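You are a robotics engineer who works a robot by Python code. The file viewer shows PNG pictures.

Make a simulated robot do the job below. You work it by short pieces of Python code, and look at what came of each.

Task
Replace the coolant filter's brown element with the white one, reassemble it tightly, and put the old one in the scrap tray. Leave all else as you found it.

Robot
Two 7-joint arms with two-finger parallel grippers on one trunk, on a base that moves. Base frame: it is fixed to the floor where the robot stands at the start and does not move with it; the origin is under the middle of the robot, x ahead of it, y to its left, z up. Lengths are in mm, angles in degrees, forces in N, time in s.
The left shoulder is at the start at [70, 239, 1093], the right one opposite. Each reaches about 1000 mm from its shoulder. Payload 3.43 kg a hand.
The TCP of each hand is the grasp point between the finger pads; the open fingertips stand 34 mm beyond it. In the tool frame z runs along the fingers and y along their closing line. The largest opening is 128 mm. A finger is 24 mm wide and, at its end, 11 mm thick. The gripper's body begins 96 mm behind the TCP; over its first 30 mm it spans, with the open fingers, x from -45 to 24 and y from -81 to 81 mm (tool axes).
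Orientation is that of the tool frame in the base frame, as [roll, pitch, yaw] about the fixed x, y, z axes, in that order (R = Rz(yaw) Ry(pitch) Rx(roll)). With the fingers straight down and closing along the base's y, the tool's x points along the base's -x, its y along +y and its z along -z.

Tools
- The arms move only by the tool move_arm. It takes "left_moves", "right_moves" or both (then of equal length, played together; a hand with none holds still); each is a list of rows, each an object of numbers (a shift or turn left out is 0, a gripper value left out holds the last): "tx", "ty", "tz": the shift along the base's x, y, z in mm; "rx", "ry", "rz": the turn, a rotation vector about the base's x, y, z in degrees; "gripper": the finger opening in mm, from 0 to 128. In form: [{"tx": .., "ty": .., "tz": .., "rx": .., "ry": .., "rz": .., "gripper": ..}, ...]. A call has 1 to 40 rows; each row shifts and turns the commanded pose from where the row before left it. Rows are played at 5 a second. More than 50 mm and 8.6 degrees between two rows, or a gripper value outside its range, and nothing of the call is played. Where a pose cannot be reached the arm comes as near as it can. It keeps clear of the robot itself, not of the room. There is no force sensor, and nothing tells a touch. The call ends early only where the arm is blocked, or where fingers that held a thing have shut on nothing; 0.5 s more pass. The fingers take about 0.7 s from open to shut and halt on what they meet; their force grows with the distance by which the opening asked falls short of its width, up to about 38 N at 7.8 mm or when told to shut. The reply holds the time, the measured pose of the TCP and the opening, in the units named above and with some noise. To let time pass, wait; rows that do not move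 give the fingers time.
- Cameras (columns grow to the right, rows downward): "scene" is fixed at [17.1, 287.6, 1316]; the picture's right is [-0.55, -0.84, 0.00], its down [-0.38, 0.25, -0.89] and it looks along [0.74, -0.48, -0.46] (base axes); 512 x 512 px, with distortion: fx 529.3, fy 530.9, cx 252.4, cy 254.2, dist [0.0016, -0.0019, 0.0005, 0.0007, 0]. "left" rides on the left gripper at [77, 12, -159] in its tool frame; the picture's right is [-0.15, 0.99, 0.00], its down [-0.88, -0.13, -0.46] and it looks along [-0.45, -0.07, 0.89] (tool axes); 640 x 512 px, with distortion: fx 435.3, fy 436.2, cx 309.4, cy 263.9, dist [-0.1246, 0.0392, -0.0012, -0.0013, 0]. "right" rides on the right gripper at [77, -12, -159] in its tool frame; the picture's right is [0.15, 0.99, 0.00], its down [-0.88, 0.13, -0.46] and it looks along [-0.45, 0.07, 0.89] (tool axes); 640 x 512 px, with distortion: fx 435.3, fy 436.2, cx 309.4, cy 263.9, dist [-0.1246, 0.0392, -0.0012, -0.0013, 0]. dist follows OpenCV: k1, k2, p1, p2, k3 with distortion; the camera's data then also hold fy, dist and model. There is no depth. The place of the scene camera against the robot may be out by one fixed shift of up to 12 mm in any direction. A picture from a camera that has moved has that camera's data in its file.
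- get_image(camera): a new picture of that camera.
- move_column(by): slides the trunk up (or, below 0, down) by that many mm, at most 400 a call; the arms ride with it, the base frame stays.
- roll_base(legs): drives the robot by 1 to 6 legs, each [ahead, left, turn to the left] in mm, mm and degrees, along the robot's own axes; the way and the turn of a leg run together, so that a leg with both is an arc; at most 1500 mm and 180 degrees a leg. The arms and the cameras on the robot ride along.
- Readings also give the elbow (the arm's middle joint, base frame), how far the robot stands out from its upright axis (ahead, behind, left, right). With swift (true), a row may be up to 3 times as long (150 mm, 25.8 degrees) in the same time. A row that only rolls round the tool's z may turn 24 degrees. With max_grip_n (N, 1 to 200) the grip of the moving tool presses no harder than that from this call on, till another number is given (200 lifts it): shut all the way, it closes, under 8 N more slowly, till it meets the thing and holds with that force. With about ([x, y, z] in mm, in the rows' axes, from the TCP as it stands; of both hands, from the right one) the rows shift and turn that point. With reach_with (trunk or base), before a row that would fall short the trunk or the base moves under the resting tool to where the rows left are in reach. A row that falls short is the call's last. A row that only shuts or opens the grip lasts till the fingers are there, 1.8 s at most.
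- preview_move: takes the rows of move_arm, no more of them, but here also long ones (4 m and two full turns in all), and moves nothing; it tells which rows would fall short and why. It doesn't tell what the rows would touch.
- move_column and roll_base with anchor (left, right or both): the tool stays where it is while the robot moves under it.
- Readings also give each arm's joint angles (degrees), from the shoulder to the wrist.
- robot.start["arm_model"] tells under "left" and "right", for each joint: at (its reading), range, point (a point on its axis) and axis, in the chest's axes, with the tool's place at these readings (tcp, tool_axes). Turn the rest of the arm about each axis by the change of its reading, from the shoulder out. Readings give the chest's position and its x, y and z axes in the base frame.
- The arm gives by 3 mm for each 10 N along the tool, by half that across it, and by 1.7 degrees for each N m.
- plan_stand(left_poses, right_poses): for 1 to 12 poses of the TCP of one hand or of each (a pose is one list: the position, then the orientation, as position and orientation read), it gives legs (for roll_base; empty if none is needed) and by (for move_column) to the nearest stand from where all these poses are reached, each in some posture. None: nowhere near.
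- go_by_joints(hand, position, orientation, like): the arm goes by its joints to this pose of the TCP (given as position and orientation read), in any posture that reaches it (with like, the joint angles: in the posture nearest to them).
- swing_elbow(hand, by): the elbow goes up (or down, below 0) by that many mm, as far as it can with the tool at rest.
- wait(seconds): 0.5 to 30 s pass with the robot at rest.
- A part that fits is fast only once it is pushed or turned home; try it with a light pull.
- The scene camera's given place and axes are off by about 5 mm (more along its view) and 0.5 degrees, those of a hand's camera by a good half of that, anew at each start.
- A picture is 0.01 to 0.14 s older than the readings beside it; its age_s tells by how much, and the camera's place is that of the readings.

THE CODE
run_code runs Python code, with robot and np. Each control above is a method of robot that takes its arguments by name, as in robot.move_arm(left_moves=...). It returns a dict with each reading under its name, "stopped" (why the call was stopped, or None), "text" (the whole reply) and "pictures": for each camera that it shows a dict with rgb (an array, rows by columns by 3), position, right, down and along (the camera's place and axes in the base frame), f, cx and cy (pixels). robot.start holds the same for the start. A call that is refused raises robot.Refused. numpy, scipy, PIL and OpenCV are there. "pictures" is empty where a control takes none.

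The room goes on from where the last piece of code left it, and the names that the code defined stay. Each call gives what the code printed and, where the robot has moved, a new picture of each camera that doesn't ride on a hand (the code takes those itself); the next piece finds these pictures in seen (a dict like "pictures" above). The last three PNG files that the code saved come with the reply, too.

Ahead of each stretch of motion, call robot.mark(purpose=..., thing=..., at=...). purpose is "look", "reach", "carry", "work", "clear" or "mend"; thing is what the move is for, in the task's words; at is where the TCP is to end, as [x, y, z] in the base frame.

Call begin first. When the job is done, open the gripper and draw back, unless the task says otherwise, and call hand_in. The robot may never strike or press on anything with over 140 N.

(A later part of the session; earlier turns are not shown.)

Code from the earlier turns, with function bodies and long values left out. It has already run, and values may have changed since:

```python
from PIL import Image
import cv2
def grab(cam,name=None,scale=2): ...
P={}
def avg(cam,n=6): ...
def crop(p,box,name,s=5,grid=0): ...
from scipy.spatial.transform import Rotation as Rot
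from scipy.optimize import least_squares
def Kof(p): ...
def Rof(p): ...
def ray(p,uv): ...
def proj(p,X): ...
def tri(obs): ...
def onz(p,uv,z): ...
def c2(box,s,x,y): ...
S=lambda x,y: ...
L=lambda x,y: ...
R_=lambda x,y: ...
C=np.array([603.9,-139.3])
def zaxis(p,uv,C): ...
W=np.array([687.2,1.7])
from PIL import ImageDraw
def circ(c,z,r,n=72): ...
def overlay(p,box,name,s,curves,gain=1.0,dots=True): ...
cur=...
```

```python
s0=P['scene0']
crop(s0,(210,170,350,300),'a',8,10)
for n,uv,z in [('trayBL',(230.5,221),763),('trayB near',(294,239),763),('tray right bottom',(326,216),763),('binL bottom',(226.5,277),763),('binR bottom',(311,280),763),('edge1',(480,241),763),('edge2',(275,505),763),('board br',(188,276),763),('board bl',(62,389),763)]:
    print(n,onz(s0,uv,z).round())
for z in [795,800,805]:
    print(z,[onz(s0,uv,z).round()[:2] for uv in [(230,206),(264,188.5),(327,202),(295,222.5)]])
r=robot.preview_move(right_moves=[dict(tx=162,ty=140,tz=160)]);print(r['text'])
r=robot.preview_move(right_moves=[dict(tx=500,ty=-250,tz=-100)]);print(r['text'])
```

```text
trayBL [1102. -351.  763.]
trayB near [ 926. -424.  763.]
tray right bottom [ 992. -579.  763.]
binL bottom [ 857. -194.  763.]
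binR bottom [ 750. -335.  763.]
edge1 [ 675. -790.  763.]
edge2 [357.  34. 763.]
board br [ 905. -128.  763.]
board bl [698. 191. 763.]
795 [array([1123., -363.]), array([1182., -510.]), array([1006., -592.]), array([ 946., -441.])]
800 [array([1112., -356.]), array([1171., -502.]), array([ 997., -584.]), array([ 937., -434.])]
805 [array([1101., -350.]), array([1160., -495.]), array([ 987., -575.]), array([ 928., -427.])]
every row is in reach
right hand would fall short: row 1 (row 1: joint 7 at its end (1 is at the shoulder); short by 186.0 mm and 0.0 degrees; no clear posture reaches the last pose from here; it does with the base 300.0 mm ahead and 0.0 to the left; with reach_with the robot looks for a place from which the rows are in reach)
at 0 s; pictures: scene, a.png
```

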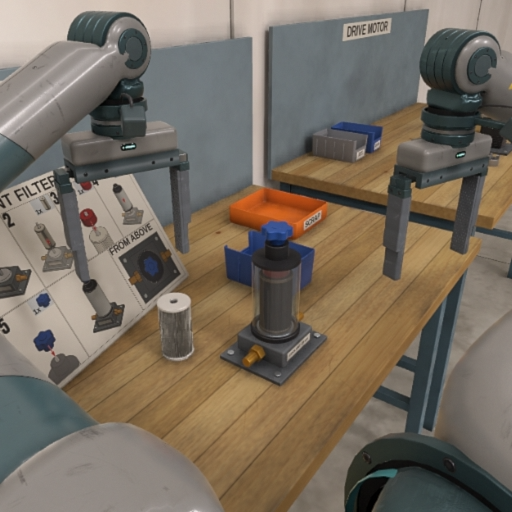

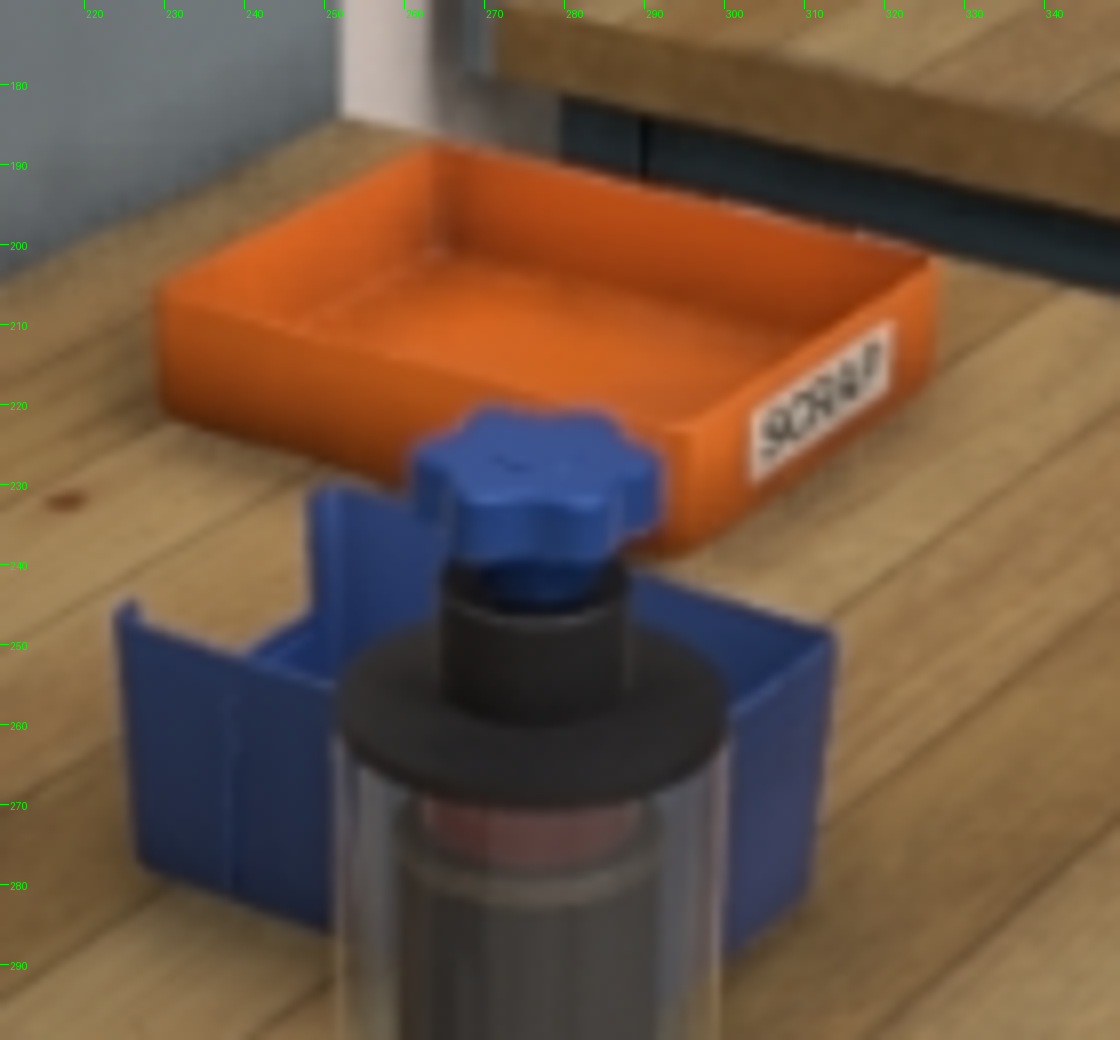

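```python
AM=robot.start['arm_model']
def fk(hand,q,chest=None,axes=None):
    m=AM[hand]; T=np.eye(4); pts=[]
    for i in range(7):
        a=np.array(m['axis'][i]);a/=np.linalg.norm(a);p=np.array(m['point'][i])
        pts.append((T@np.r_[p,1])[:3])
        R=Rot.from_rotvec(a*np.radians(q[i]-m['at'][i])).as_matrix()
        Ti=np.eye(4);Ti[:3,:3]=R;Ti[:3,3]=p-R@p;T=T@Ti
    tcp=(T@np.r_[m['tcp'],1])[:3];Rt=T[:3,:3]@np.array(m['tool_axes']).T
    A=np.array(robot.start['chest axes'] if axes is None else axes).T; c=np.array(robot.start['chest position'] if chest is None else chest)
    return A@tcp+c,A@Rt,[A@p+c for p in pts]
print(fk('left',robot.start['left_joint angles'])[0])
def Rdown(yaw): return Rot.from_euler('z',yaw,degrees=True).as_matrix()@np.diag([-1.,1,-1])
def ik(hand,pos,R,q0,chest=None,w=0.02):
    rg=np.array(AM[hand]['range'])
    def f(q):
        p,Rt,_=fk(hand,q,chest)
        return np.r_[p-pos,300*Rot.from_matrix(Rt@R.T).as_rotvec(),w*(q-q0)]
    s=least_squares(f,np.clip(q0,rg[:,0]+.01,rg[:,1]-.01),bounds=(rg[:,0],rg[:,1]))
    return s.x.round(1),np.abs(s.fun[:6]).max().round(1),fk(hand,s.x,chest)[2][3].round()
q0=np.array(robot.start['left_joint angles'])
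for z in [880,1000,1060,1160]:
    print(z,ik('left',np.r_[C,z],Rdown(0),q0))
for rz in [-120,-180,-240,-280]:
    r=robot.preview_move(left_moves=[dict(tx=-22,ty=-219,tz=45,rz=rz),dict(tz=-58),dict(rz=300)]);print(rz,r['text'])
print(r.keys())
r=robot.preview_move(left_moves=[dict(tx=-22,ty=-219,tz=45),dict(tz=-58),dict(tz=170)]);print(r['text'])
```

```text
[ 622.88187614   80.63387872 1015.61795785]
880 (array([  82.3,   -4.8,  -74.2,   73.3,   77.6, -103.3,   75.6]), np.float64(0.0), array([ 491.,  172., 1045.]))
1000 (array([  92.4,   -6.7,  -69. ,   68.8,   84.6, -110.1,   75. ]), np.float64(0.0), array([ 491.,  159., 1123.]))
1060 (array([  97.9,   -8.2,  -66.8,   63.9,   87.5, -113.3,   73.3]), np.float64(0.0), array([ 483.,  148., 1164.]))
1160 (array([ 110.7,  -11.1,  -69.6,   50.4,   96.3, -115. ,   66.5]), np.float64(0.0), array([ 453.,  126., 1250.]))
-120 left hand would fall short: row 3 (row 3: the arm would meet the robot's body; short by 1.0 mm and 55.0 degrees; another posture of the arm reaches the last pose; with reach_with the robot looks for a place from which the rows are in reach)
-180 every row is in reach
-240 every row is in reach
-280 left hand would fall short: row 1, 2, 3 (row 1: joint 6, 7 at its end (1 is at the shoulder); short by 27.0 mm and 33.0 degrees; another posture of the arm reaches the last pose; with reach_with the robot looks for a place from which the rows are in reach)
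dict_keys(['stopped', 'text', 'left hand would fall short', 'pictures'])
every row is in reach
at 0 s; pictures: scene
```

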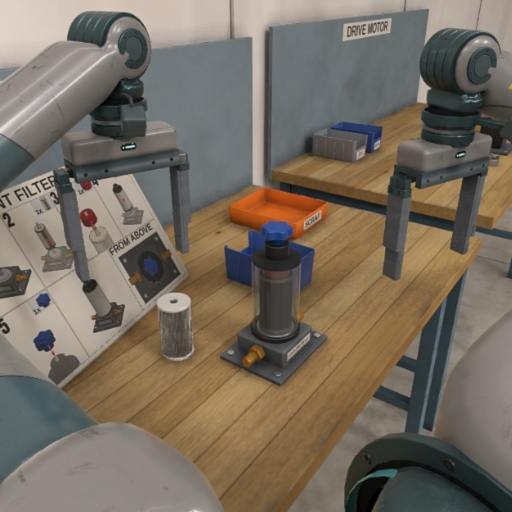

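```python
from scipy.spatial.transform import Slerp
def Rrpy(o): return Rot.from_euler('xyz',o,degrees=True).as_matrix()
cmd={'left':[np.array(robot.start['left_position'],float),Rdown(0)],'right':[np.array(robot.start['right_position'],float),Rdown(0)]}
def Rside(bear,pitch):
    b,p=np.radians([bear,pitch]); z=np.array([np.cos(p)*np.cos(b),np.cos(p)*np.sin(b),-np.sin(p)])
    x=np.array([np.sin(p)*np.cos(b),np.sin(p)*np.sin(b),np.cos(p)]); return np.c_[x,np.cross(z,x),z]
def polyline(pts,blend=40):
    pts=[np.array(p,float) for p in pts]; out=[pts[0]]
    bl=blend if hasattr(blend,'__len__') else [blend]*len(pts)
    for i in range(1,len(pts)-1):
        a,b,c=pts[i-1:i+2]; la,lc=np.linalg.norm(a-b),np.linalg.norm(c-b)
        p=b+(a-b)/la*min(bl[i-1],la*(0.5 if i>1 else 1)); q=b+(c-b)/lc*min(bl[i-1],lc*(0.5 if i<len(pts)-2 else 1))
        for t in np.linspace(0,1,15): out.append((1-t)**2*p+2*t*(1-t)*b+t*t*q)
    out.append(pts[-1]); out=np.array(out)
    s=np.r_[0,np.cumsum(np.linalg.norm(np.diff(out,axis=0),axis=1))]
    return out,s
def prof(n,ramp=3):
    w=np.minimum(1,np.minimum(np.arange(1,n+1),np.arange(n,0,-1))/ramp); return np.cumsum(w)/w.sum()
def plan(hand,pts,R=None,yaw=None,grip=None,v=35,n=None,blend=40,rwin=(0,1),gfrom=0):
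    p0,R0=cmd[hand]; out,s=polyline([p0]+list(pts),blend)
    rv=np.array([0,0,yaw],float) if yaw is not None else (np.degrees(Rot.from_matrix(R@R0.T).as_rotvec()) if R is not None else np.zeros(3))
    def mk(n):
        u=np.r_[0,prof(n)]
        pos=np.array([np.interp(u*s[-1],s,out[:,k]) for k in range(3)]).T
        ur=np.clip((u-rwin[0])/(rwin[1]-rwin[0]),0,1)
        return np.diff(pos,axis=0),np.outer(np.diff(ur),rv),u[1:]
    if n is None:
        n=1
        while True:
            dp,dr,u=mk(n)
            if np.linalg.norm(dp,axis=1).max()<=v and np.linalg.norm(dr,axis=1).max()<=8.5: break
            n+=1
    dp,dr,u=mk(n); rows=[]
    for a,b,uu in zip(dp,dr,u):
        r=dict(zip(['tx','ty','tz','rx','ry','rz'],map(float,np.r_[a,b])))
        if grip is not None and uu>=gfrom: r['gripper']=grip
        rows.append(r)
    return rows
last=robot.start
def show(r,hands=('left','right')):
    print('t',r.get('time'),'stopped:',r['stopped'])
    for h in hands:
        e=np.degrees(Rot.from_matrix(Rrpy(r[h+'_orientation'])@cmd[h][1].T).as_rotvec())
        print(h,r[h+'_position'],r[h+'_orientation'],'w',r[h+'_gripper_width'],'| cmd',cmd[h][0].round(1),'dpos',(np.array(r[h+'_position'])-cmd[h][0]).round(1),'drot',e.round(1),'q',r[h+'_joint angles'])
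def go(left=None,right=None,**kw):
    global last
    a={}
    if left: a['left_moves']=left
    if right: a['right_moves']=right
    r=robot.move_arm(**a,**kw)
    for h,rows in (('left',left),('right',right)):
        for w in rows or []:
            cmd[h][0]=cmd[h][0]+np.array([w.get(k,0) for k in ('tx','ty','tz')])
            cmd[h][1]=Rot.from_rotvec(np.radians([w.get(k,0) for k in ('rx','ry','rz')])).as_matrix()@cmd[h][1]
    last=r; show(r,[h for h,x in (('left',left),('right',right)) if x])
    if r['stopped']: print(r['text'])
    return r
Lr=plan('left',[[615,-20,1052],np.r_[C,1050]],yaw=-186,grip=70)
Rr=plan('right',[[495,-330,1000]],R=Rside(60,20),grip=90)
print(len(Lr),len(Rr))
Rr+= [dict(tx=0)]*(len(Lr)-len(Rr))
print(robot.preview_move(left_moves=Lr,right_moves=Rr)['text'])
q=np.array(robot.start['right_joint angles']);p,R=cmd['right']
for w in Rr[:20]:
    p=p+np.array([w.get(k,0) for k in ('tx','ty','tz')]);R=Rot.from_rotvec(np.radians([w.get(k,0) for k in ('rx','ry','rz')])).as_matrix()@R
    q,e,el=ik('right',p,R,q);print(q,e,el)
print(ik('right',np.r_[C,875],Rside(60,20),q),ik('right',np.r_[C,1075],Rside(60,20),q))
```

```text
24 18
every row is in reach
[  82.    53.9  -54.6  128.1  -73.8  114.2 -101.2] 0.0 [ 343. -570. 1074.]
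[ 81.1  55.3 -53.9 126.3 -72.4 112.3 -99.4] 0.0 [ 335. -577. 1072.]
[ 79.6  57.5 -52.9 123.9 -70.3 109.2 -96.7] 0.0 [ 321. -587. 1068.]
[ 78.   59.8 -51.9 121.8 -68.2 105.8 -94. ] 0.0 [ 306. -597. 1064.]
[ 76.3  62.1 -51.1 119.9 -66.  102.2 -91.3] 0.0 [ 291. -607. 1061.]
[ 74.4  64.5 -50.3 118.3 -63.9  98.2 -88.6] 0.0 [ 275. -616. 1058.]
[ 72.3  66.9 -49.7 117.1 -61.6  94.  -85.9] 0.0 [ 258. -624. 1056.]
[ 70.1  69.5 -49.2 116.3 -59.3  89.3 -83.3] 0.0 [ 239. -633. 1055.]
[ 67.8  72.2 -48.9 115.8 -56.9  84.3 -80.7] 0.0 [ 221. -640. 1055.]
[ 65.5  75.  -48.8 115.6 -54.4  78.8 -78.3] 0.0 [ 201. -647. 1057.]
[ 63.1  77.8 -49.  115.8 -51.7  72.9 -76. ] 0.0 [ 181. -653. 1061.]
[ 60.8  80.7 -49.5 116.4 -48.9  66.6 -73.8] 0.0 [ 162. -659. 1066.]
[ 58.6  83.6 -50.4 117.4 -45.8  60.  -71.8] 0.0 [ 142. -663. 1073.]
[ 56.6  86.4 -51.6 118.7 -42.5  53.2 -69.9] 0.0 [ 124. -666. 1082.]
[ 54.9  89.  -53.1 120.3 -39.1  46.2 -68.1] 0.0 [ 108. -668. 1091.]
[ 53.6  91.5 -54.8 122.2 -35.6  39.  -66.4] 0.0 [  93. -669. 1099.]
[ 52.9  92.9 -56.  123.6 -33.2  34.2 -65.3] 0.0 [  85. -669. 1105.]
[ 52.6  93.6 -56.6 124.3 -32.   31.8 -64.7] 0.0 [  81. -669. 1108.]
[ 52.6  93.6 -56.6 124.3 -32.   31.8 -64.7] 0.0 [  81. -669. 1108.]
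[ 52.6  93.6 -56.6 124.3 -32.   31.8 -64.7] 0.0 [  81. -669. 1108.]
(array([ 48.4,  57.4, -58.8, 118.4, -98.1,  25.8, -13.7]), np.float64(0.0), array([ 271., -586.,  937.])) (array([ 76.5,  59.6, -61.7, 121.6, -88.3,  37.7,   1.1]), np.float64(0.0), array([ 308., -595., 1052.]))
at 0 s; pictures: scene
```

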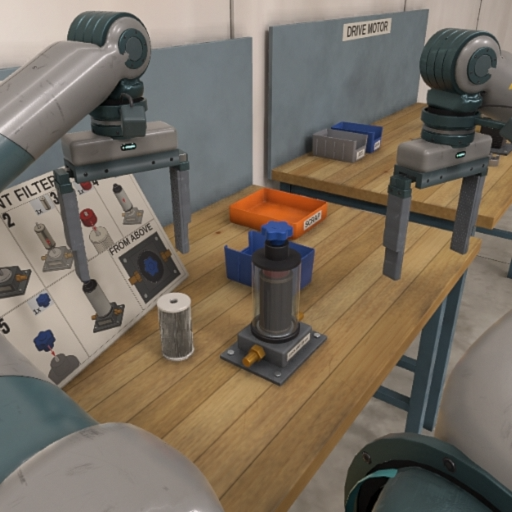

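```python
robot.mark(purpose='reach',thing="coolant filter's blue knob",at=[604,-139,1050])
r=go(Lr,Rr)
print(r['chest position'],r['robot x, y, heading'])
RD={0:robot.start}
def snap(k,cams=('scene','left','right'),n=4,save=True):
    global last
    for c in cams:
        P[c+str(k)]=avg(c,n)
        if save:
            im=Image.fromarray(P[c+str(k)]['rgb']);im.resize((im.width*2,im.height*2),Image.BICUBIC).save(c+'.png')
    RD[k]=last
snap(1)
print({k:v for k,v in P['scene1'].items() if k!='rgb'})
```

```text
t 6.2 stopped: None
left [605.2, -138.1, 1049.5] [-179.8, 0.1, -5.7] w 70.1 | cmd [ 603.9 -139.3 1050. ] dpos [ 1.3  1.2 -0.5] drot [0.2 0.1 0.3] q [105.5, -5.0, -81.8, 66.3, 101.5, -102.2, -112.1]
right [493.1, -328.6, 1000.6] [-179.9, -70.0, 60.0] w 90.1 | cmd [ 495. -330. 1000.] dpos [-1.9  1.4  0.6] drot [0.  0.  0.1] q [65.1, 93.8, -68.1, 125.5, -34.0, 32.0, -62.4]
[4.3, -3.6, 1092.8] [1.6, -0.1, -0.3]
{'position': array([  17.1,  287.6, 1316. ]), 'right': array([-0.5457, -0.838 ,  0.    ]), 'down': array([-0.3846,  0.2504, -0.8885]), 'along': array([ 0.7445, -0.4848, -0.4589]), 'f': 529.3, 'cx': 252.4, 'cy': 254.2, 'fy': 530.9, 'dist': array([ 0.0016, -0.0019,  0.0005,  0.0007,  0.    ]), 'model': 'radial', 'age_s': 0.09}
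at 6 s; pictures: scene, scene.png, left.png, right.png
```

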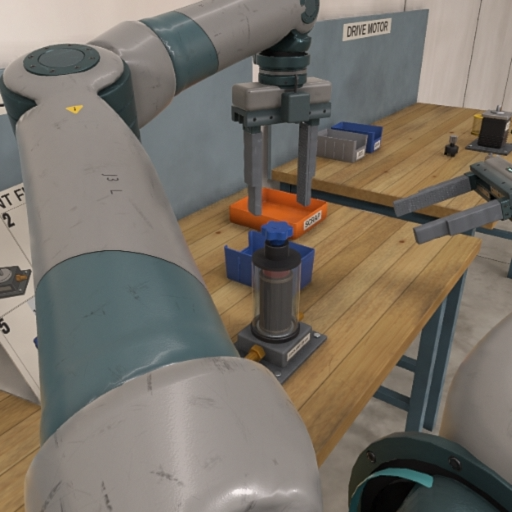

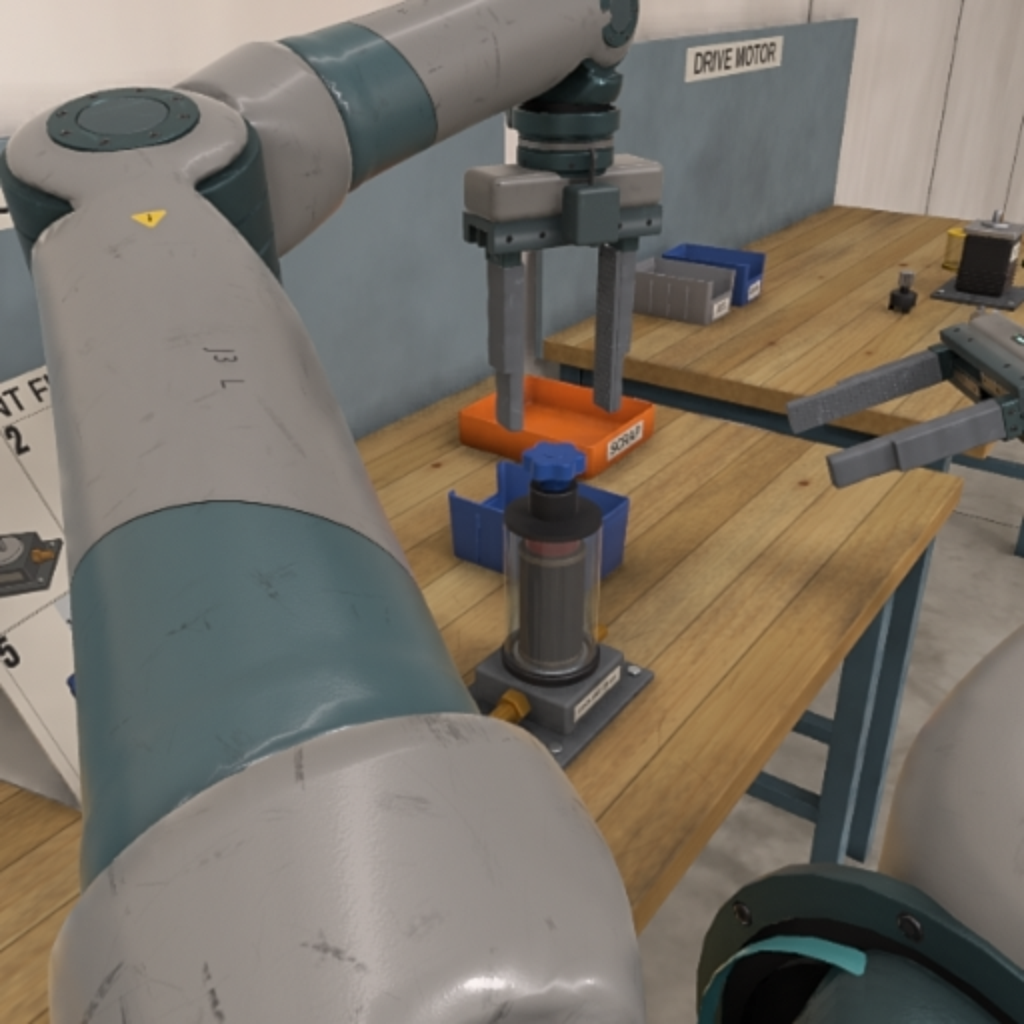

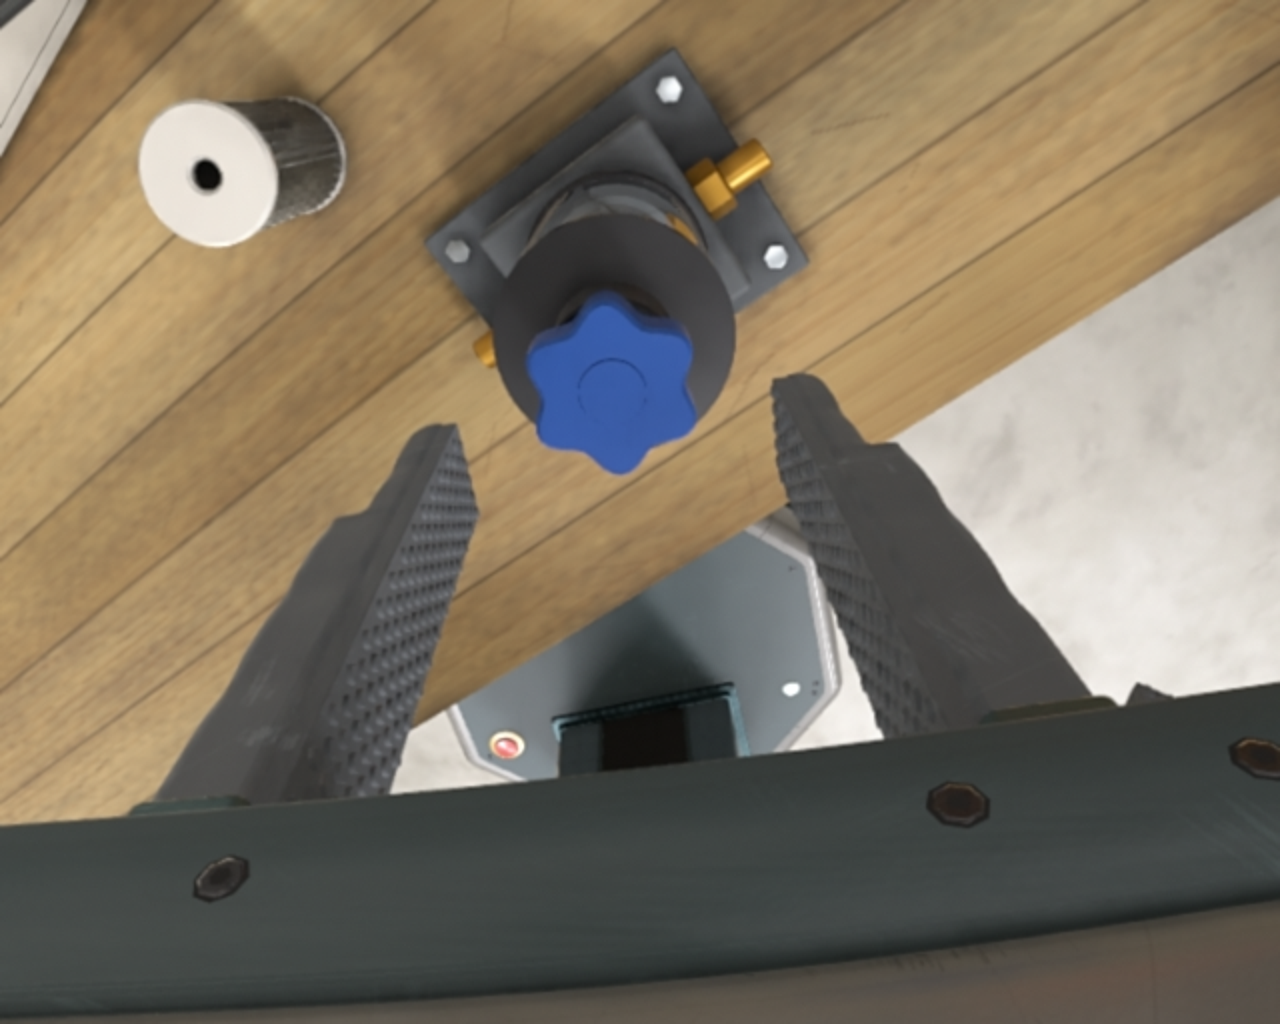

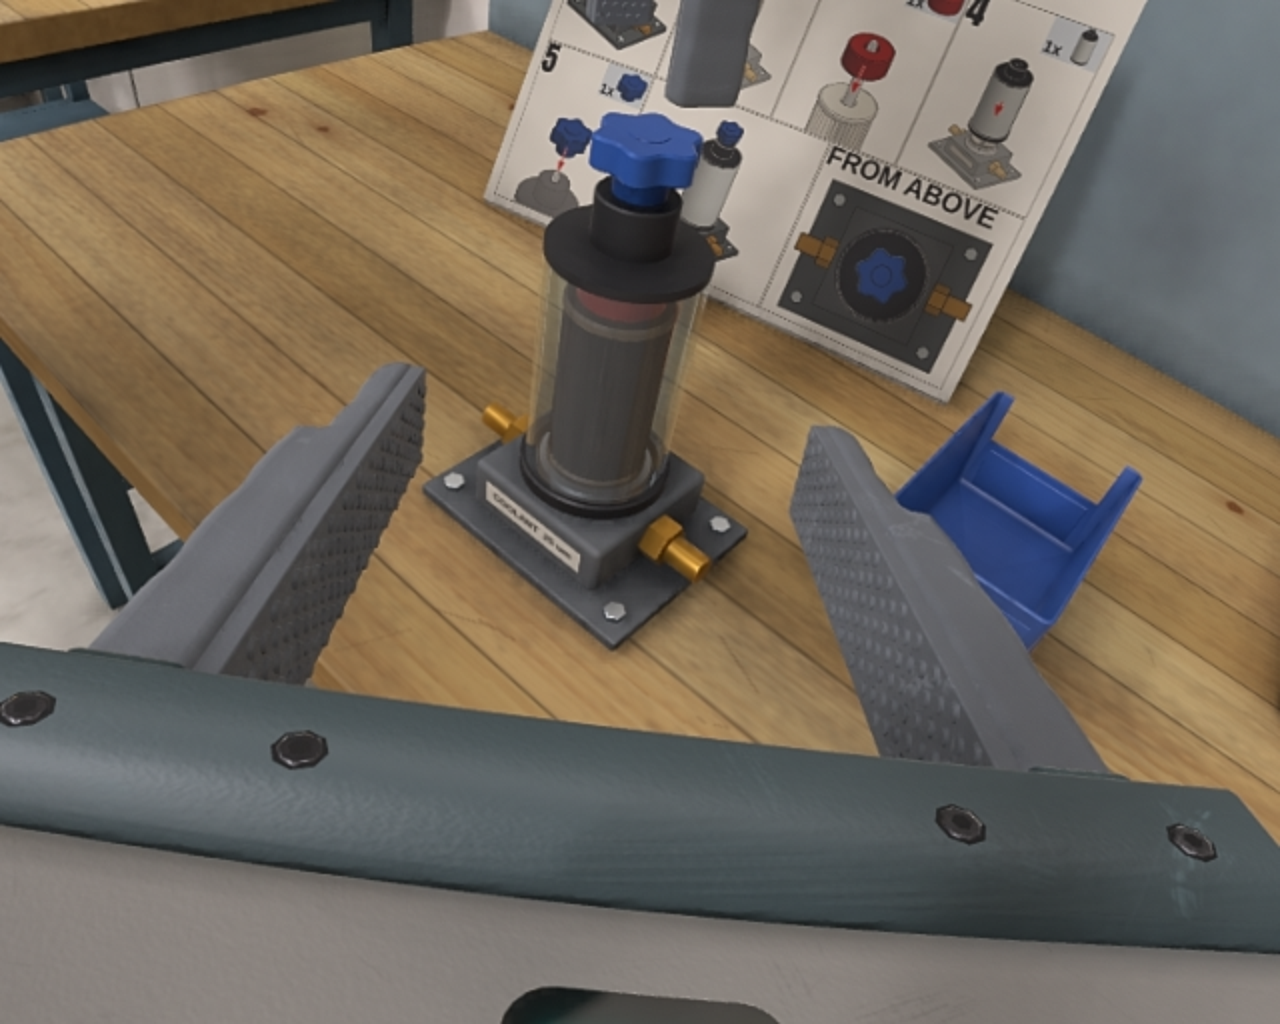

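```python
overlay(P['left1'],(200,100,420,280),'a',6,[],1.3)
overlay(P['right1'],(250,0,400,180),'b',7,[],1.3)
overlay(P['scene1'],(230,170,330,280),'c',10,[],1.3)
def blob(p,uv,r=9,dark=False):
    u,v=int(round(uv[0])),int(round(uv[1])); g=p['rgb'][v-r:v+r+1,u-r:u+r+1,2].astype(float)
    if dark: g=-g
    yy,xx=np.mgrid[-r:r+1,-r:r+1]; m=xx**2+yy**2<=r*r
    bg=np.median(g[m&(xx**2+yy**2>(r-1.5)**2)]); hi=np.median(g[r-1:r+2,r-1:r+2])
    w=np.clip((g-bg)/(hi-bg)*2-0.4,0,1)*m
    return (round(u+(w*xx).sum()/w.sum(),2),round(v+(w*yy).sum()/w.sum(),2))
B={'nl':[538,-98.3,774.4],'fl':[624,-64.4,775],'nr':[584,-213.5,774.6],'fr':[669.4,-181.1,774.2]}
for k,ns in (('left1',['nl','fl','nr','fr']),('right1',['nl','nr','fr'])):
    for n in ns:
        uv=proj(P[k],B[n]);print(k,n,uv.round(1),blob(P[k],uv))
print(proj(P['left1'],[687.2,1.7,862.5]),proj(P['left1'],np.r_[C,988]),proj(P['right1'],np.r_[C,988]))
```

```text
left1 nl [287.6 203.4] (np.float64(292.02), np.float64(202.46))
left1 fl [231.1 131.3] (np.float64(228.15), np.float64(129.24))
left1 nr [388.  133.7] (np.float64(387.66), np.float64(129.66))
left1 fr [336.7  51.4] (np.float64(335.27), np.float64(46.87))
right1 nl [224.8 242.6] (np.float64(226.36), np.float64(239.8))
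right1 nr [306.8 307.6] (np.float64(306.75), np.float64(305.12))
right1 fr [360.2 264.3] (np.float64(359.61), np.float64(261.53))
[107.00105916  95.23683109] [309.82826547 204.63361624] [322.25888259  66.86651066]
at 6 s; pictures: a.png, b.png, c.png
```

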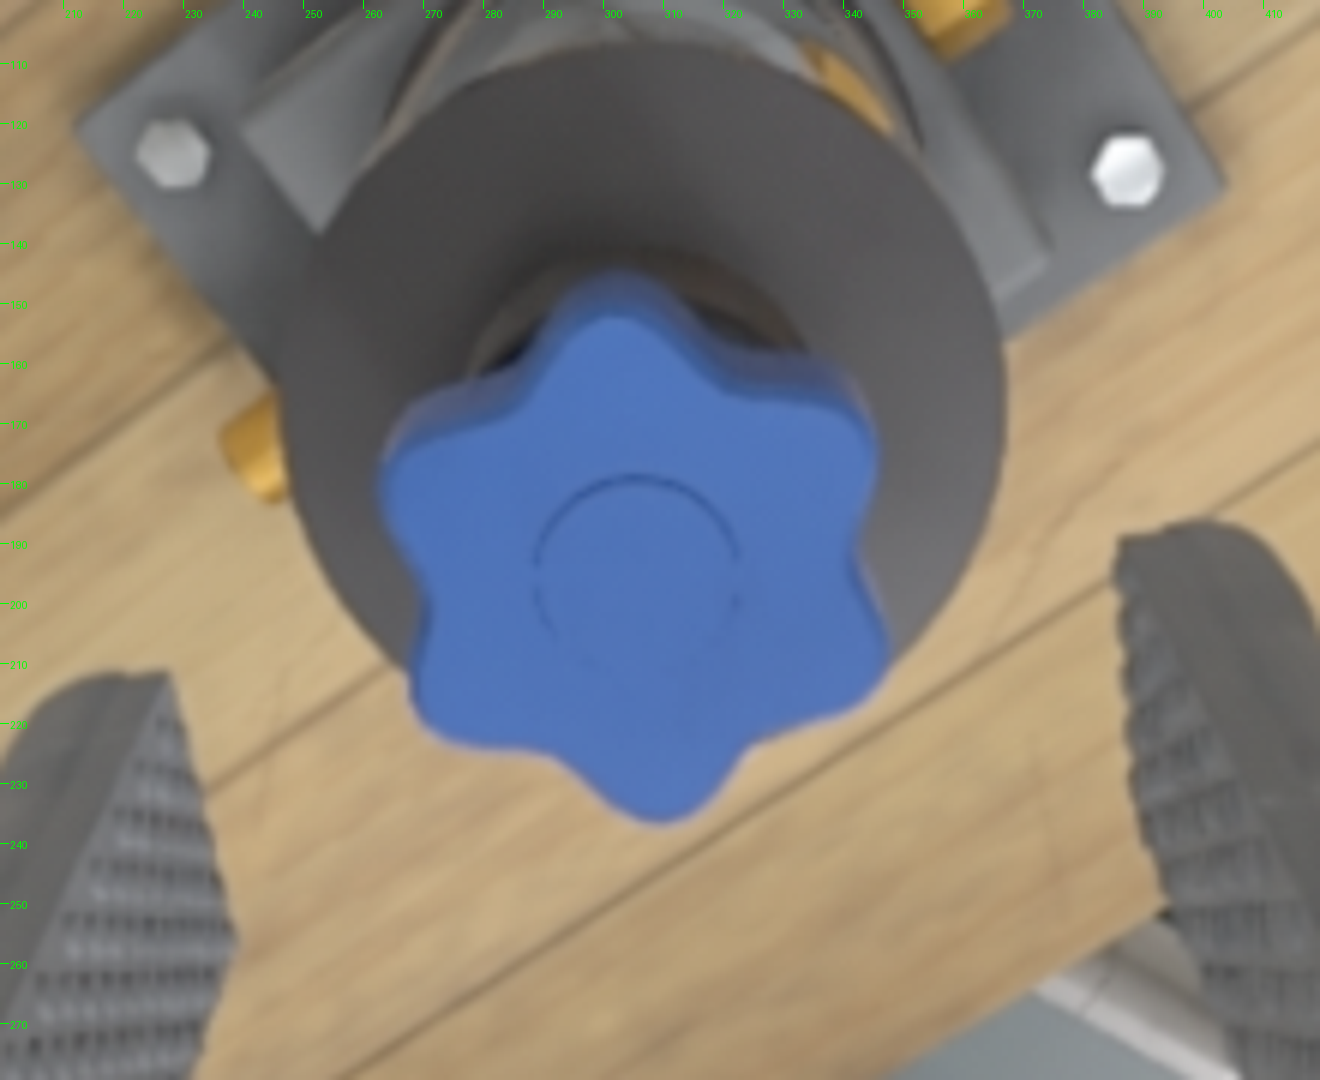

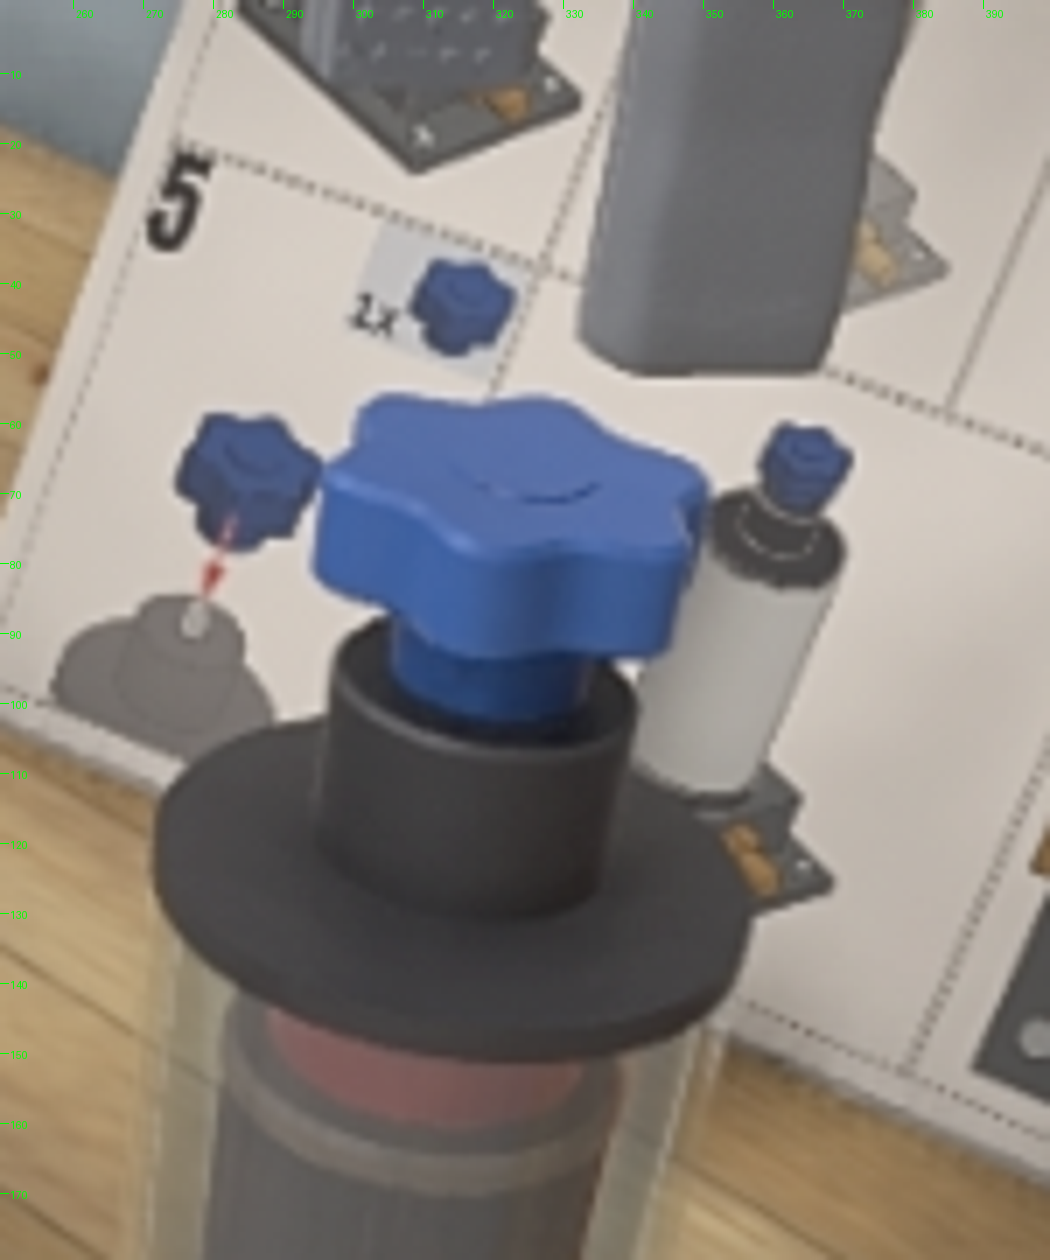

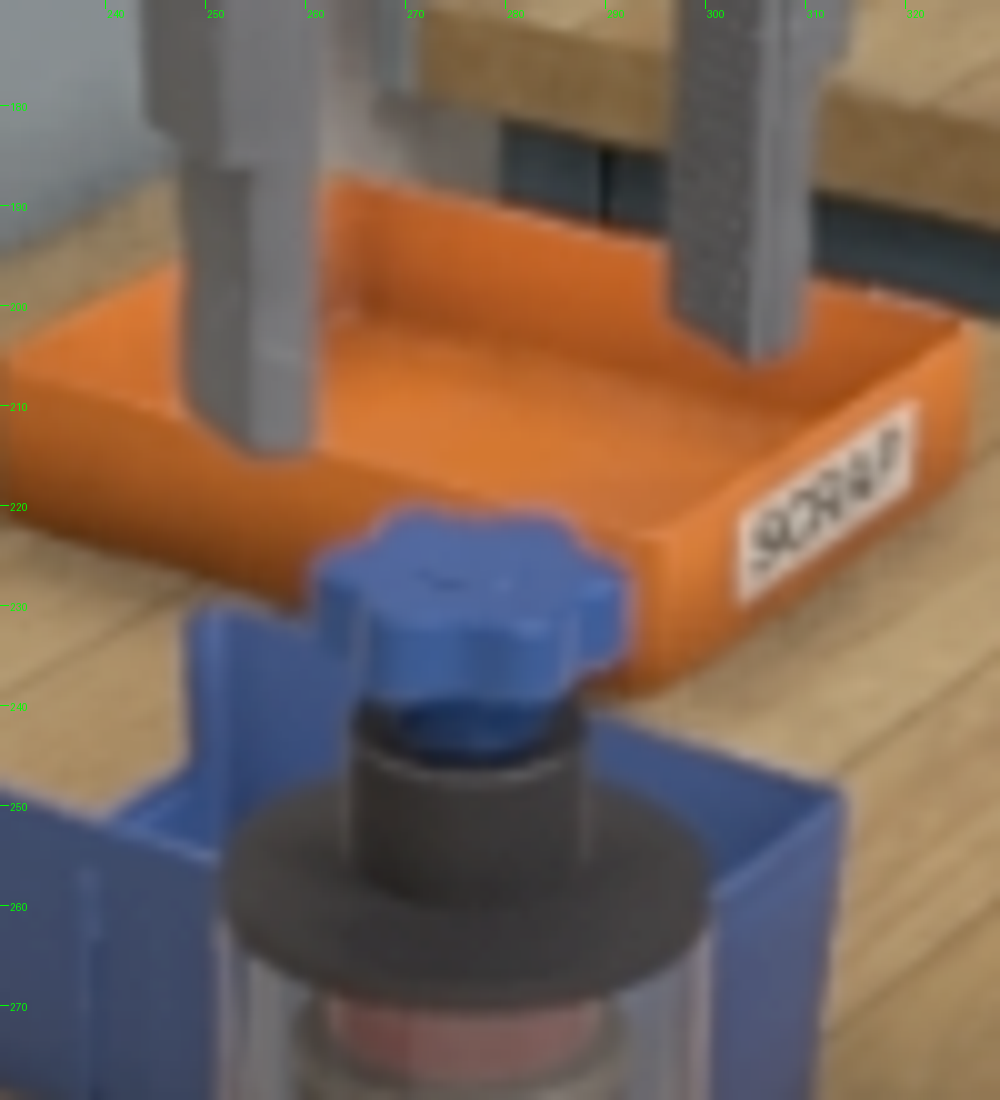

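```python
OBS=[]  # (picture, point, uv, sigma)
def ob(k,n,uv,s=0.5): OBS.append((k,n,np.array(uv,float),s))
def bl2(k,uv,**kw):
    for i in range(3): uv=blob(P[k],uv,**kw)
    return uv
for n,xy in dict(nl=(827,982),fl=(544,851),nr=(1062,748),cnl=(843,1045),cfl=(482,876),cnr=(1122,762),W=(203,546)).items(): ob('scene0',n,S(*xy)[1])
ob('scene0','K',c2((230,170),10,470,568))
for n,xy in dict(nl=(371,170),fl=(625,528),cnl=(388,82),cfl=(709,541),W=(895,896)).items(): ob('left0',n,L(*xy)[1])
ob('left0','fr',L(249,780)[1],1)
for n,xy in dict(nr=(195,337),fr=(280,746),cnr=(105,268)).items(): ob('right0',n,R_(*xy)[1])
for n,uv in dict(fl=(228,125),nr=(387,128),fr=(334,45)).items(): ob('left1',n,bl2('left1',uv))
ob('left1','cfl',c2((200,100),6,76,130));ob('left1','cnr',c2((200,100),6,1227,187));ob('left1','K',c2((200,100),6,637,574))
ob('left1','W',(102.2,87.6),0.8)
for n,uv in dict(nl=(226,240),nr=(307,305),fr=(360,261)).items(): ob('right1',n,np.array(bl2('right1',uv))+[0,-0.4])
ob('right1','K',c2((250,0),7,514,466),0.8)
FO=[] # picture, hand, sx, sy, uv, sigma
FO+=[('left1','left',1,-1,c2((200,100),6,170,672),.7),('left1','left',-1,-1,c2((200,100),6,240,940),1),('left1','left',1,1,c2((200,100),6,1118,538),.7),
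('left0','left',1,-1,c2((0,30),4,670,765),.7),('left0','left',-1,-1,c2((0,30),4,725,935),1),('left0','left',1,1,c2((160,160),3,872,62),.7),
('scene1','left',-1,1,c2((230,170),10,750,365),.6),('scene1','left',1,1,c2((230,170),10,670,315),.6),('scene1','left',-1,-1,c2((230,170),10,312,450),.6),
('right0','right',1,-1,c2((0,0),2,344,357),1),('right0','right',-1,-1,c2((0,0),2,344,447),1.5),('right0','right',1,1,c2((0,0),2,888,437),1),('right0','right',-1,1,c2((320,240),6,667,125),1),
('right1','right',1,-1,c2((0,0),2,425,369),1),('right1','right',1,1,c2((0,0),2,810,426),1),('right1','right',-1,1,c2((0,0),2,790,512),1.5)]
def corr(p,e):
    q=dict(p);R=Rof(p);q['position']=p['position']+R@e[:3];R=R@Rot.from_rotvec(np.radians(e[3:])).as_matrix()
    q['right'],q['down'],q['along']=R.T;return q
def camof(k): return k.rstrip('0123456789')
def ba(verbose=True):
    global E,PT,ES
    names=sorted({o[1] for o in OBS}); shots=sorted({o[0] for o in OBS if camof(o[0])!='scene'})
    X0=[tri([(P[k],uv) for k,n,uv,s in OBS if n==nm])[0] for nm in names]
    def un(x):
        E=dict(zip(['scene','left','right'],x[:18].reshape(3,6))); ES=dict(zip(shots,x[21:21+6*len(shots)].reshape(-1,6)))
        return E,x[18:21],ES,dict(zip(names,x[21+6*len(shots):].reshape(-1,3)))
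    def f(x):
        E,fg,ES,PT=un(x);res=[]
        pc={k:corr(P[k],E[camof(k)]+ES.get(k,0)) for k in {o[0] for o in OBS}}
        for k,n,uv,s in OBS: res+=list((proj(pc[k],PT[n])-uv)/s)
        for k,h,sx,sy,uv,s in FO:
            rd=RD[int(k[len(camof(k)):])]
            X=np.array(rd[h+'_position'])+Rrpy(rd[h+'_orientation'])@[sx*(11.5+fg[0]),sy*(rd[h+'_gripper_width']/2+fg[1]),34+fg[2]]
            res+=list((proj(corr(P[k],E[camof(k)]),X)-uv)/s)
        res+=list(E['scene']/[6,6,8,.4,.4,.4])+list(E['left']/[2,2,3,.25,.25,.25])+list(E['right']/[2,2,3,.25,.25,.25])+list(fg/[.7,.7,.7])
        for k in shots: res+=list(ES[k]/[.6,.6,.6,.1,.1,.1])
        res+=list((PT['K'][:2]-np.mean([PT[n][:2] for n in B],0))/0.7)
        return np.array(res)
    s=least_squares(f,np.r_[np.zeros(21+6*len(shots)),np.ravel(X0)])
    E,fg,ES,PT=un(s.x)
    if verbose:
        print('cost',s.cost,len(s.fun),'max',np.abs(s.fun).max());print({k:v.round(2) for k,v in E.items()},fg.round(2));print({k:v.round(2) for k,v in ES.items()});print({k:v.round(1) for k,v in PT.items()})
np.set_printoptions(suppress=True,linewidth=200)
ba()
def cp(k): return corr(P[k],E[camof(k)]+ES.get(k,0))
print('bolt centre',np.mean([PT[n] for n in B],0))
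for xy in [(620,315),(868,425),(880,685),(660,826),(420,725),(388,465)]:
    d=onz(cp('left1'),c2((200,100),6,*xy),PT['K'][2])-PT['K'];print(np.hypot(*d[:2]).round(1),np.degrees(np.arctan2(d[1],d[0])).round(1))
```

```text
cost 50.0539913910918 135 max 3.7210621509558455
{'scene': array([-3.09,  0.33,  8.55, -0.11,  0.01, -0.08]), 'left': array([-1.18, -0.94,  6.97, -0.03,  0.19, -0.09]), 'right': array([ 0.48,  0.96, -0.6 , -0.13,  0.04, -0.23])} [-0.2   0.8  -0.47]
{'left0': array([ 0.33,  0.47, -0.01, -0.07,  0.04, -0.02]), 'left1': array([-0.29,  0.48,  0.33, -0.05, -0.04, -0.04]), 'right0': array([-0.09, -0.04, -0.03,  0.  , -0.02,  0.  ]), 'right1': array([ 0.39,  0.12,  0.14, -0.03,  0.06,  0.02])}
{'K': array([ 607.8, -137. ,  985.2]), 'W': array([689.3,   2.6, 859.9]), 'cfl': array([634.4, -47.1, 765.9]), 'cnl': array([525.5, -90.1, 766.3]), 'cnr': array([ 579.8, -228.3,  765.7]), 'fl': array([627. , -62.9, 773.1]), 'fr': array([ 672.8, -178.4,  771.9]), 'nl': array([542.1, -96.6, 772.4]), 'nr': array([ 587.3, -212. ,  771.9])}
bolt centre [ 607.28402311 -137.47725324  772.31133586]
22.7 -10.7
23.8 -69.9
23.8 -129.2
23.8 170.9
23.9 111.7
23.3 51.1
at 6 s; pictures: none, as the robot has not moved
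```

```python
for k,n,uv,s in OBS: print(k,n,(proj(cp(k),PT[n])-uv).round(1),end='; ')
print()
for k,h,sx,sy,uv,s in FO:
    rd=RD[int(k[-1])];X=np.array(rd[h+'_position'])+Rrpy(rd[h+'_orientation'])@[sx*11.3,sy*(rd[h+'_gripper_width']/2+.8),33.5]
    print(k,sx,sy,(proj(corr(P[k],E[camof(k)]),X)-uv).round(1))
FOs=FO;FO=[f for f in FOs if f[0].startswith('scene')];ba();FO=FOs
def rd(n=8):
    rs=[robot.get_image(camera='scene') for i in range(n)]
    return rs
x=rd(3);print(x[0].keys());print([r.get('left_position') for r in x])
print([robot.get_image(camera='left')['pictures']['left']['position'] for i in range(5)])
```

```text
scene0 nl [-0.2 -0.2]; scene0 fl [ 0.  -0.1]; scene0 nr [0.2 0.2]; scene0 cnl [-0.1  0.1]; scene0 cfl [-0.2  0.1]; scene0 cnr [ 0.1 -0.1]; scene0 W [0.2 0. ]; scene0 K [0.4 0. ]; left0 nl [ 0.1 -0. ]; left0 fl [ 0.1 -0.1]; left0 cnl [-0.1  0. ]; left0 cfl [-0.3 -0.1]; left0 W [0.3 0.4]; left0 fr [-0.1  0.2]; right0 nr [-0.1 -0.2]; right0 fr [0.1 0.2]; right0 cnr [ 0. -0.]; left1 fl [ 0.  -0.1]; left1 nr [-0.1 -0.1]; left1 fr [-0.1 -0. ]; left1 cfl [-0.1 -0.1]; left1 cnr [-0.1 -0.1]; left1 K [-0.1  0.2]; left1 W [0.6 0.6]; right1 nl [-0.1  0.1]; right1 nr [ 0.2 -0.3]; right1 fr [-0.1  0.2]; right1 K [0.5 0.3]; 
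left1 1 -1 [-1.8 -0.6]
left1 -1 -1 [-2.8 -1. ]
left1 1 1 [-2.6 -0.4]
left0 1 -1 [ 2.3 -0.2]
left0 -1 -1 [1.8 0.7]
left0 1 1 [2.6 0.7]
scene1 -1 1 [-0.5 -0.1]
scene1 1 1 [-0.6 -0.1]
scene1 -1 -1 [0.3 0.1]
right0 1 -1 [-1.4  1. ]
right0 -1 -1 [-2.   1.3]
right0 1 1 [-1.   0.3]
right0 -1 1 [-0.8 -0.2]
right1 1 -1 [ 1.5 -0.1]
right1 1 1 [ 1.9 -0.9]
right1 -1 1 [ 0.9 -1.7]
cost 9.826954028010753 109 max 2.2835054818885787
{'scene': array([-3.26,  0.88,  9.24, -0.06,  0.03, -0.02]), 'left': array([-0.35,  0.42,  6.85, -0.01,  0.06, -0.08]), 'right': array([ 0.66,  0.53,  0.22, -0.17,  0.07, -0.06])} [-0.19  0.94 -0.34]
{'left0': array([ 0.33,  0.08,  0.02, -0.  ,  0.05,  0.01]), 'left1': array([-0.36, -0.05,  0.26,  0.  , -0.04, -0.02]), 'right0': array([-0.07,  0.03, -0.03, -0.01, -0.01, -0.  ]), 'right1': array([ 0.12,  0.02,  0.04, -0.01,  0.02, -0.01])}
{'K': array([ 607.4, -137.2,  985.5]), 'W': array([689.4,   2.7, 860.4]), 'cfl': array([634.5, -47. , 766.5]), 'cnl': array([525.5, -90. , 766.9]), 'cnr': array([ 579.6, -228. ,  766.2]), 'fl': array([627. , -62.8, 773.7]), 'fr': array([ 672.6, -178.4,  772.3]), 'nl': array([542.1, -96.5, 773.1]), 'nr': array([ 587. , -211.7,  772.4])}
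dict_keys(['stopped', 'text', 'taken', 'pictures'])
[None, None, None]
[array([ 679.4, -158.7, 1209.2]), array([ 679.4, -158.7, 1209.2]), array([ 679.4, -158.7, 1209.2]), array([ 679.4, -158.7, 1209.2]), array([ 679.4, -158.7, 1209.2])]
at 6 s; pictures: none, as the robot has not moved
```

```python
FO=[f for f in FOs if f[0].startswith('scene')]
C=np.array([607.4,-137.2])
robot.mark(purpose='reach',thing="coolant filter's blue knob",at=[607.4,-137.2,999])
rows=plan('left',[cmd['left'][0]+[2.2,0.9,-50.5]],yaw=-3.6,v=20)+[dict(gripper=0)]
r=go(rows)
snap(2,save=False)
overlay(P['left2'],(180,150,440,380),'a',5,[],1.3)
overlay(P['right2'],(250,0,400,180),'b',6,[],1.3)
```

```text
t 8.3 stopped: None
left [606.5, -137.2, 999.1] [-179.8, 0.2, -9.5] w 40.4 | cmd [ 606.1 -138.4  999.5] dpos [ 0.4  1.2 -0.4] drot [0.2 0.2 0.1] q [101.0, -4.1, -83.1, 69.6, 98.2, -99.5, -114.3]
at 8 s; pictures: scene, a.png, b.png
```

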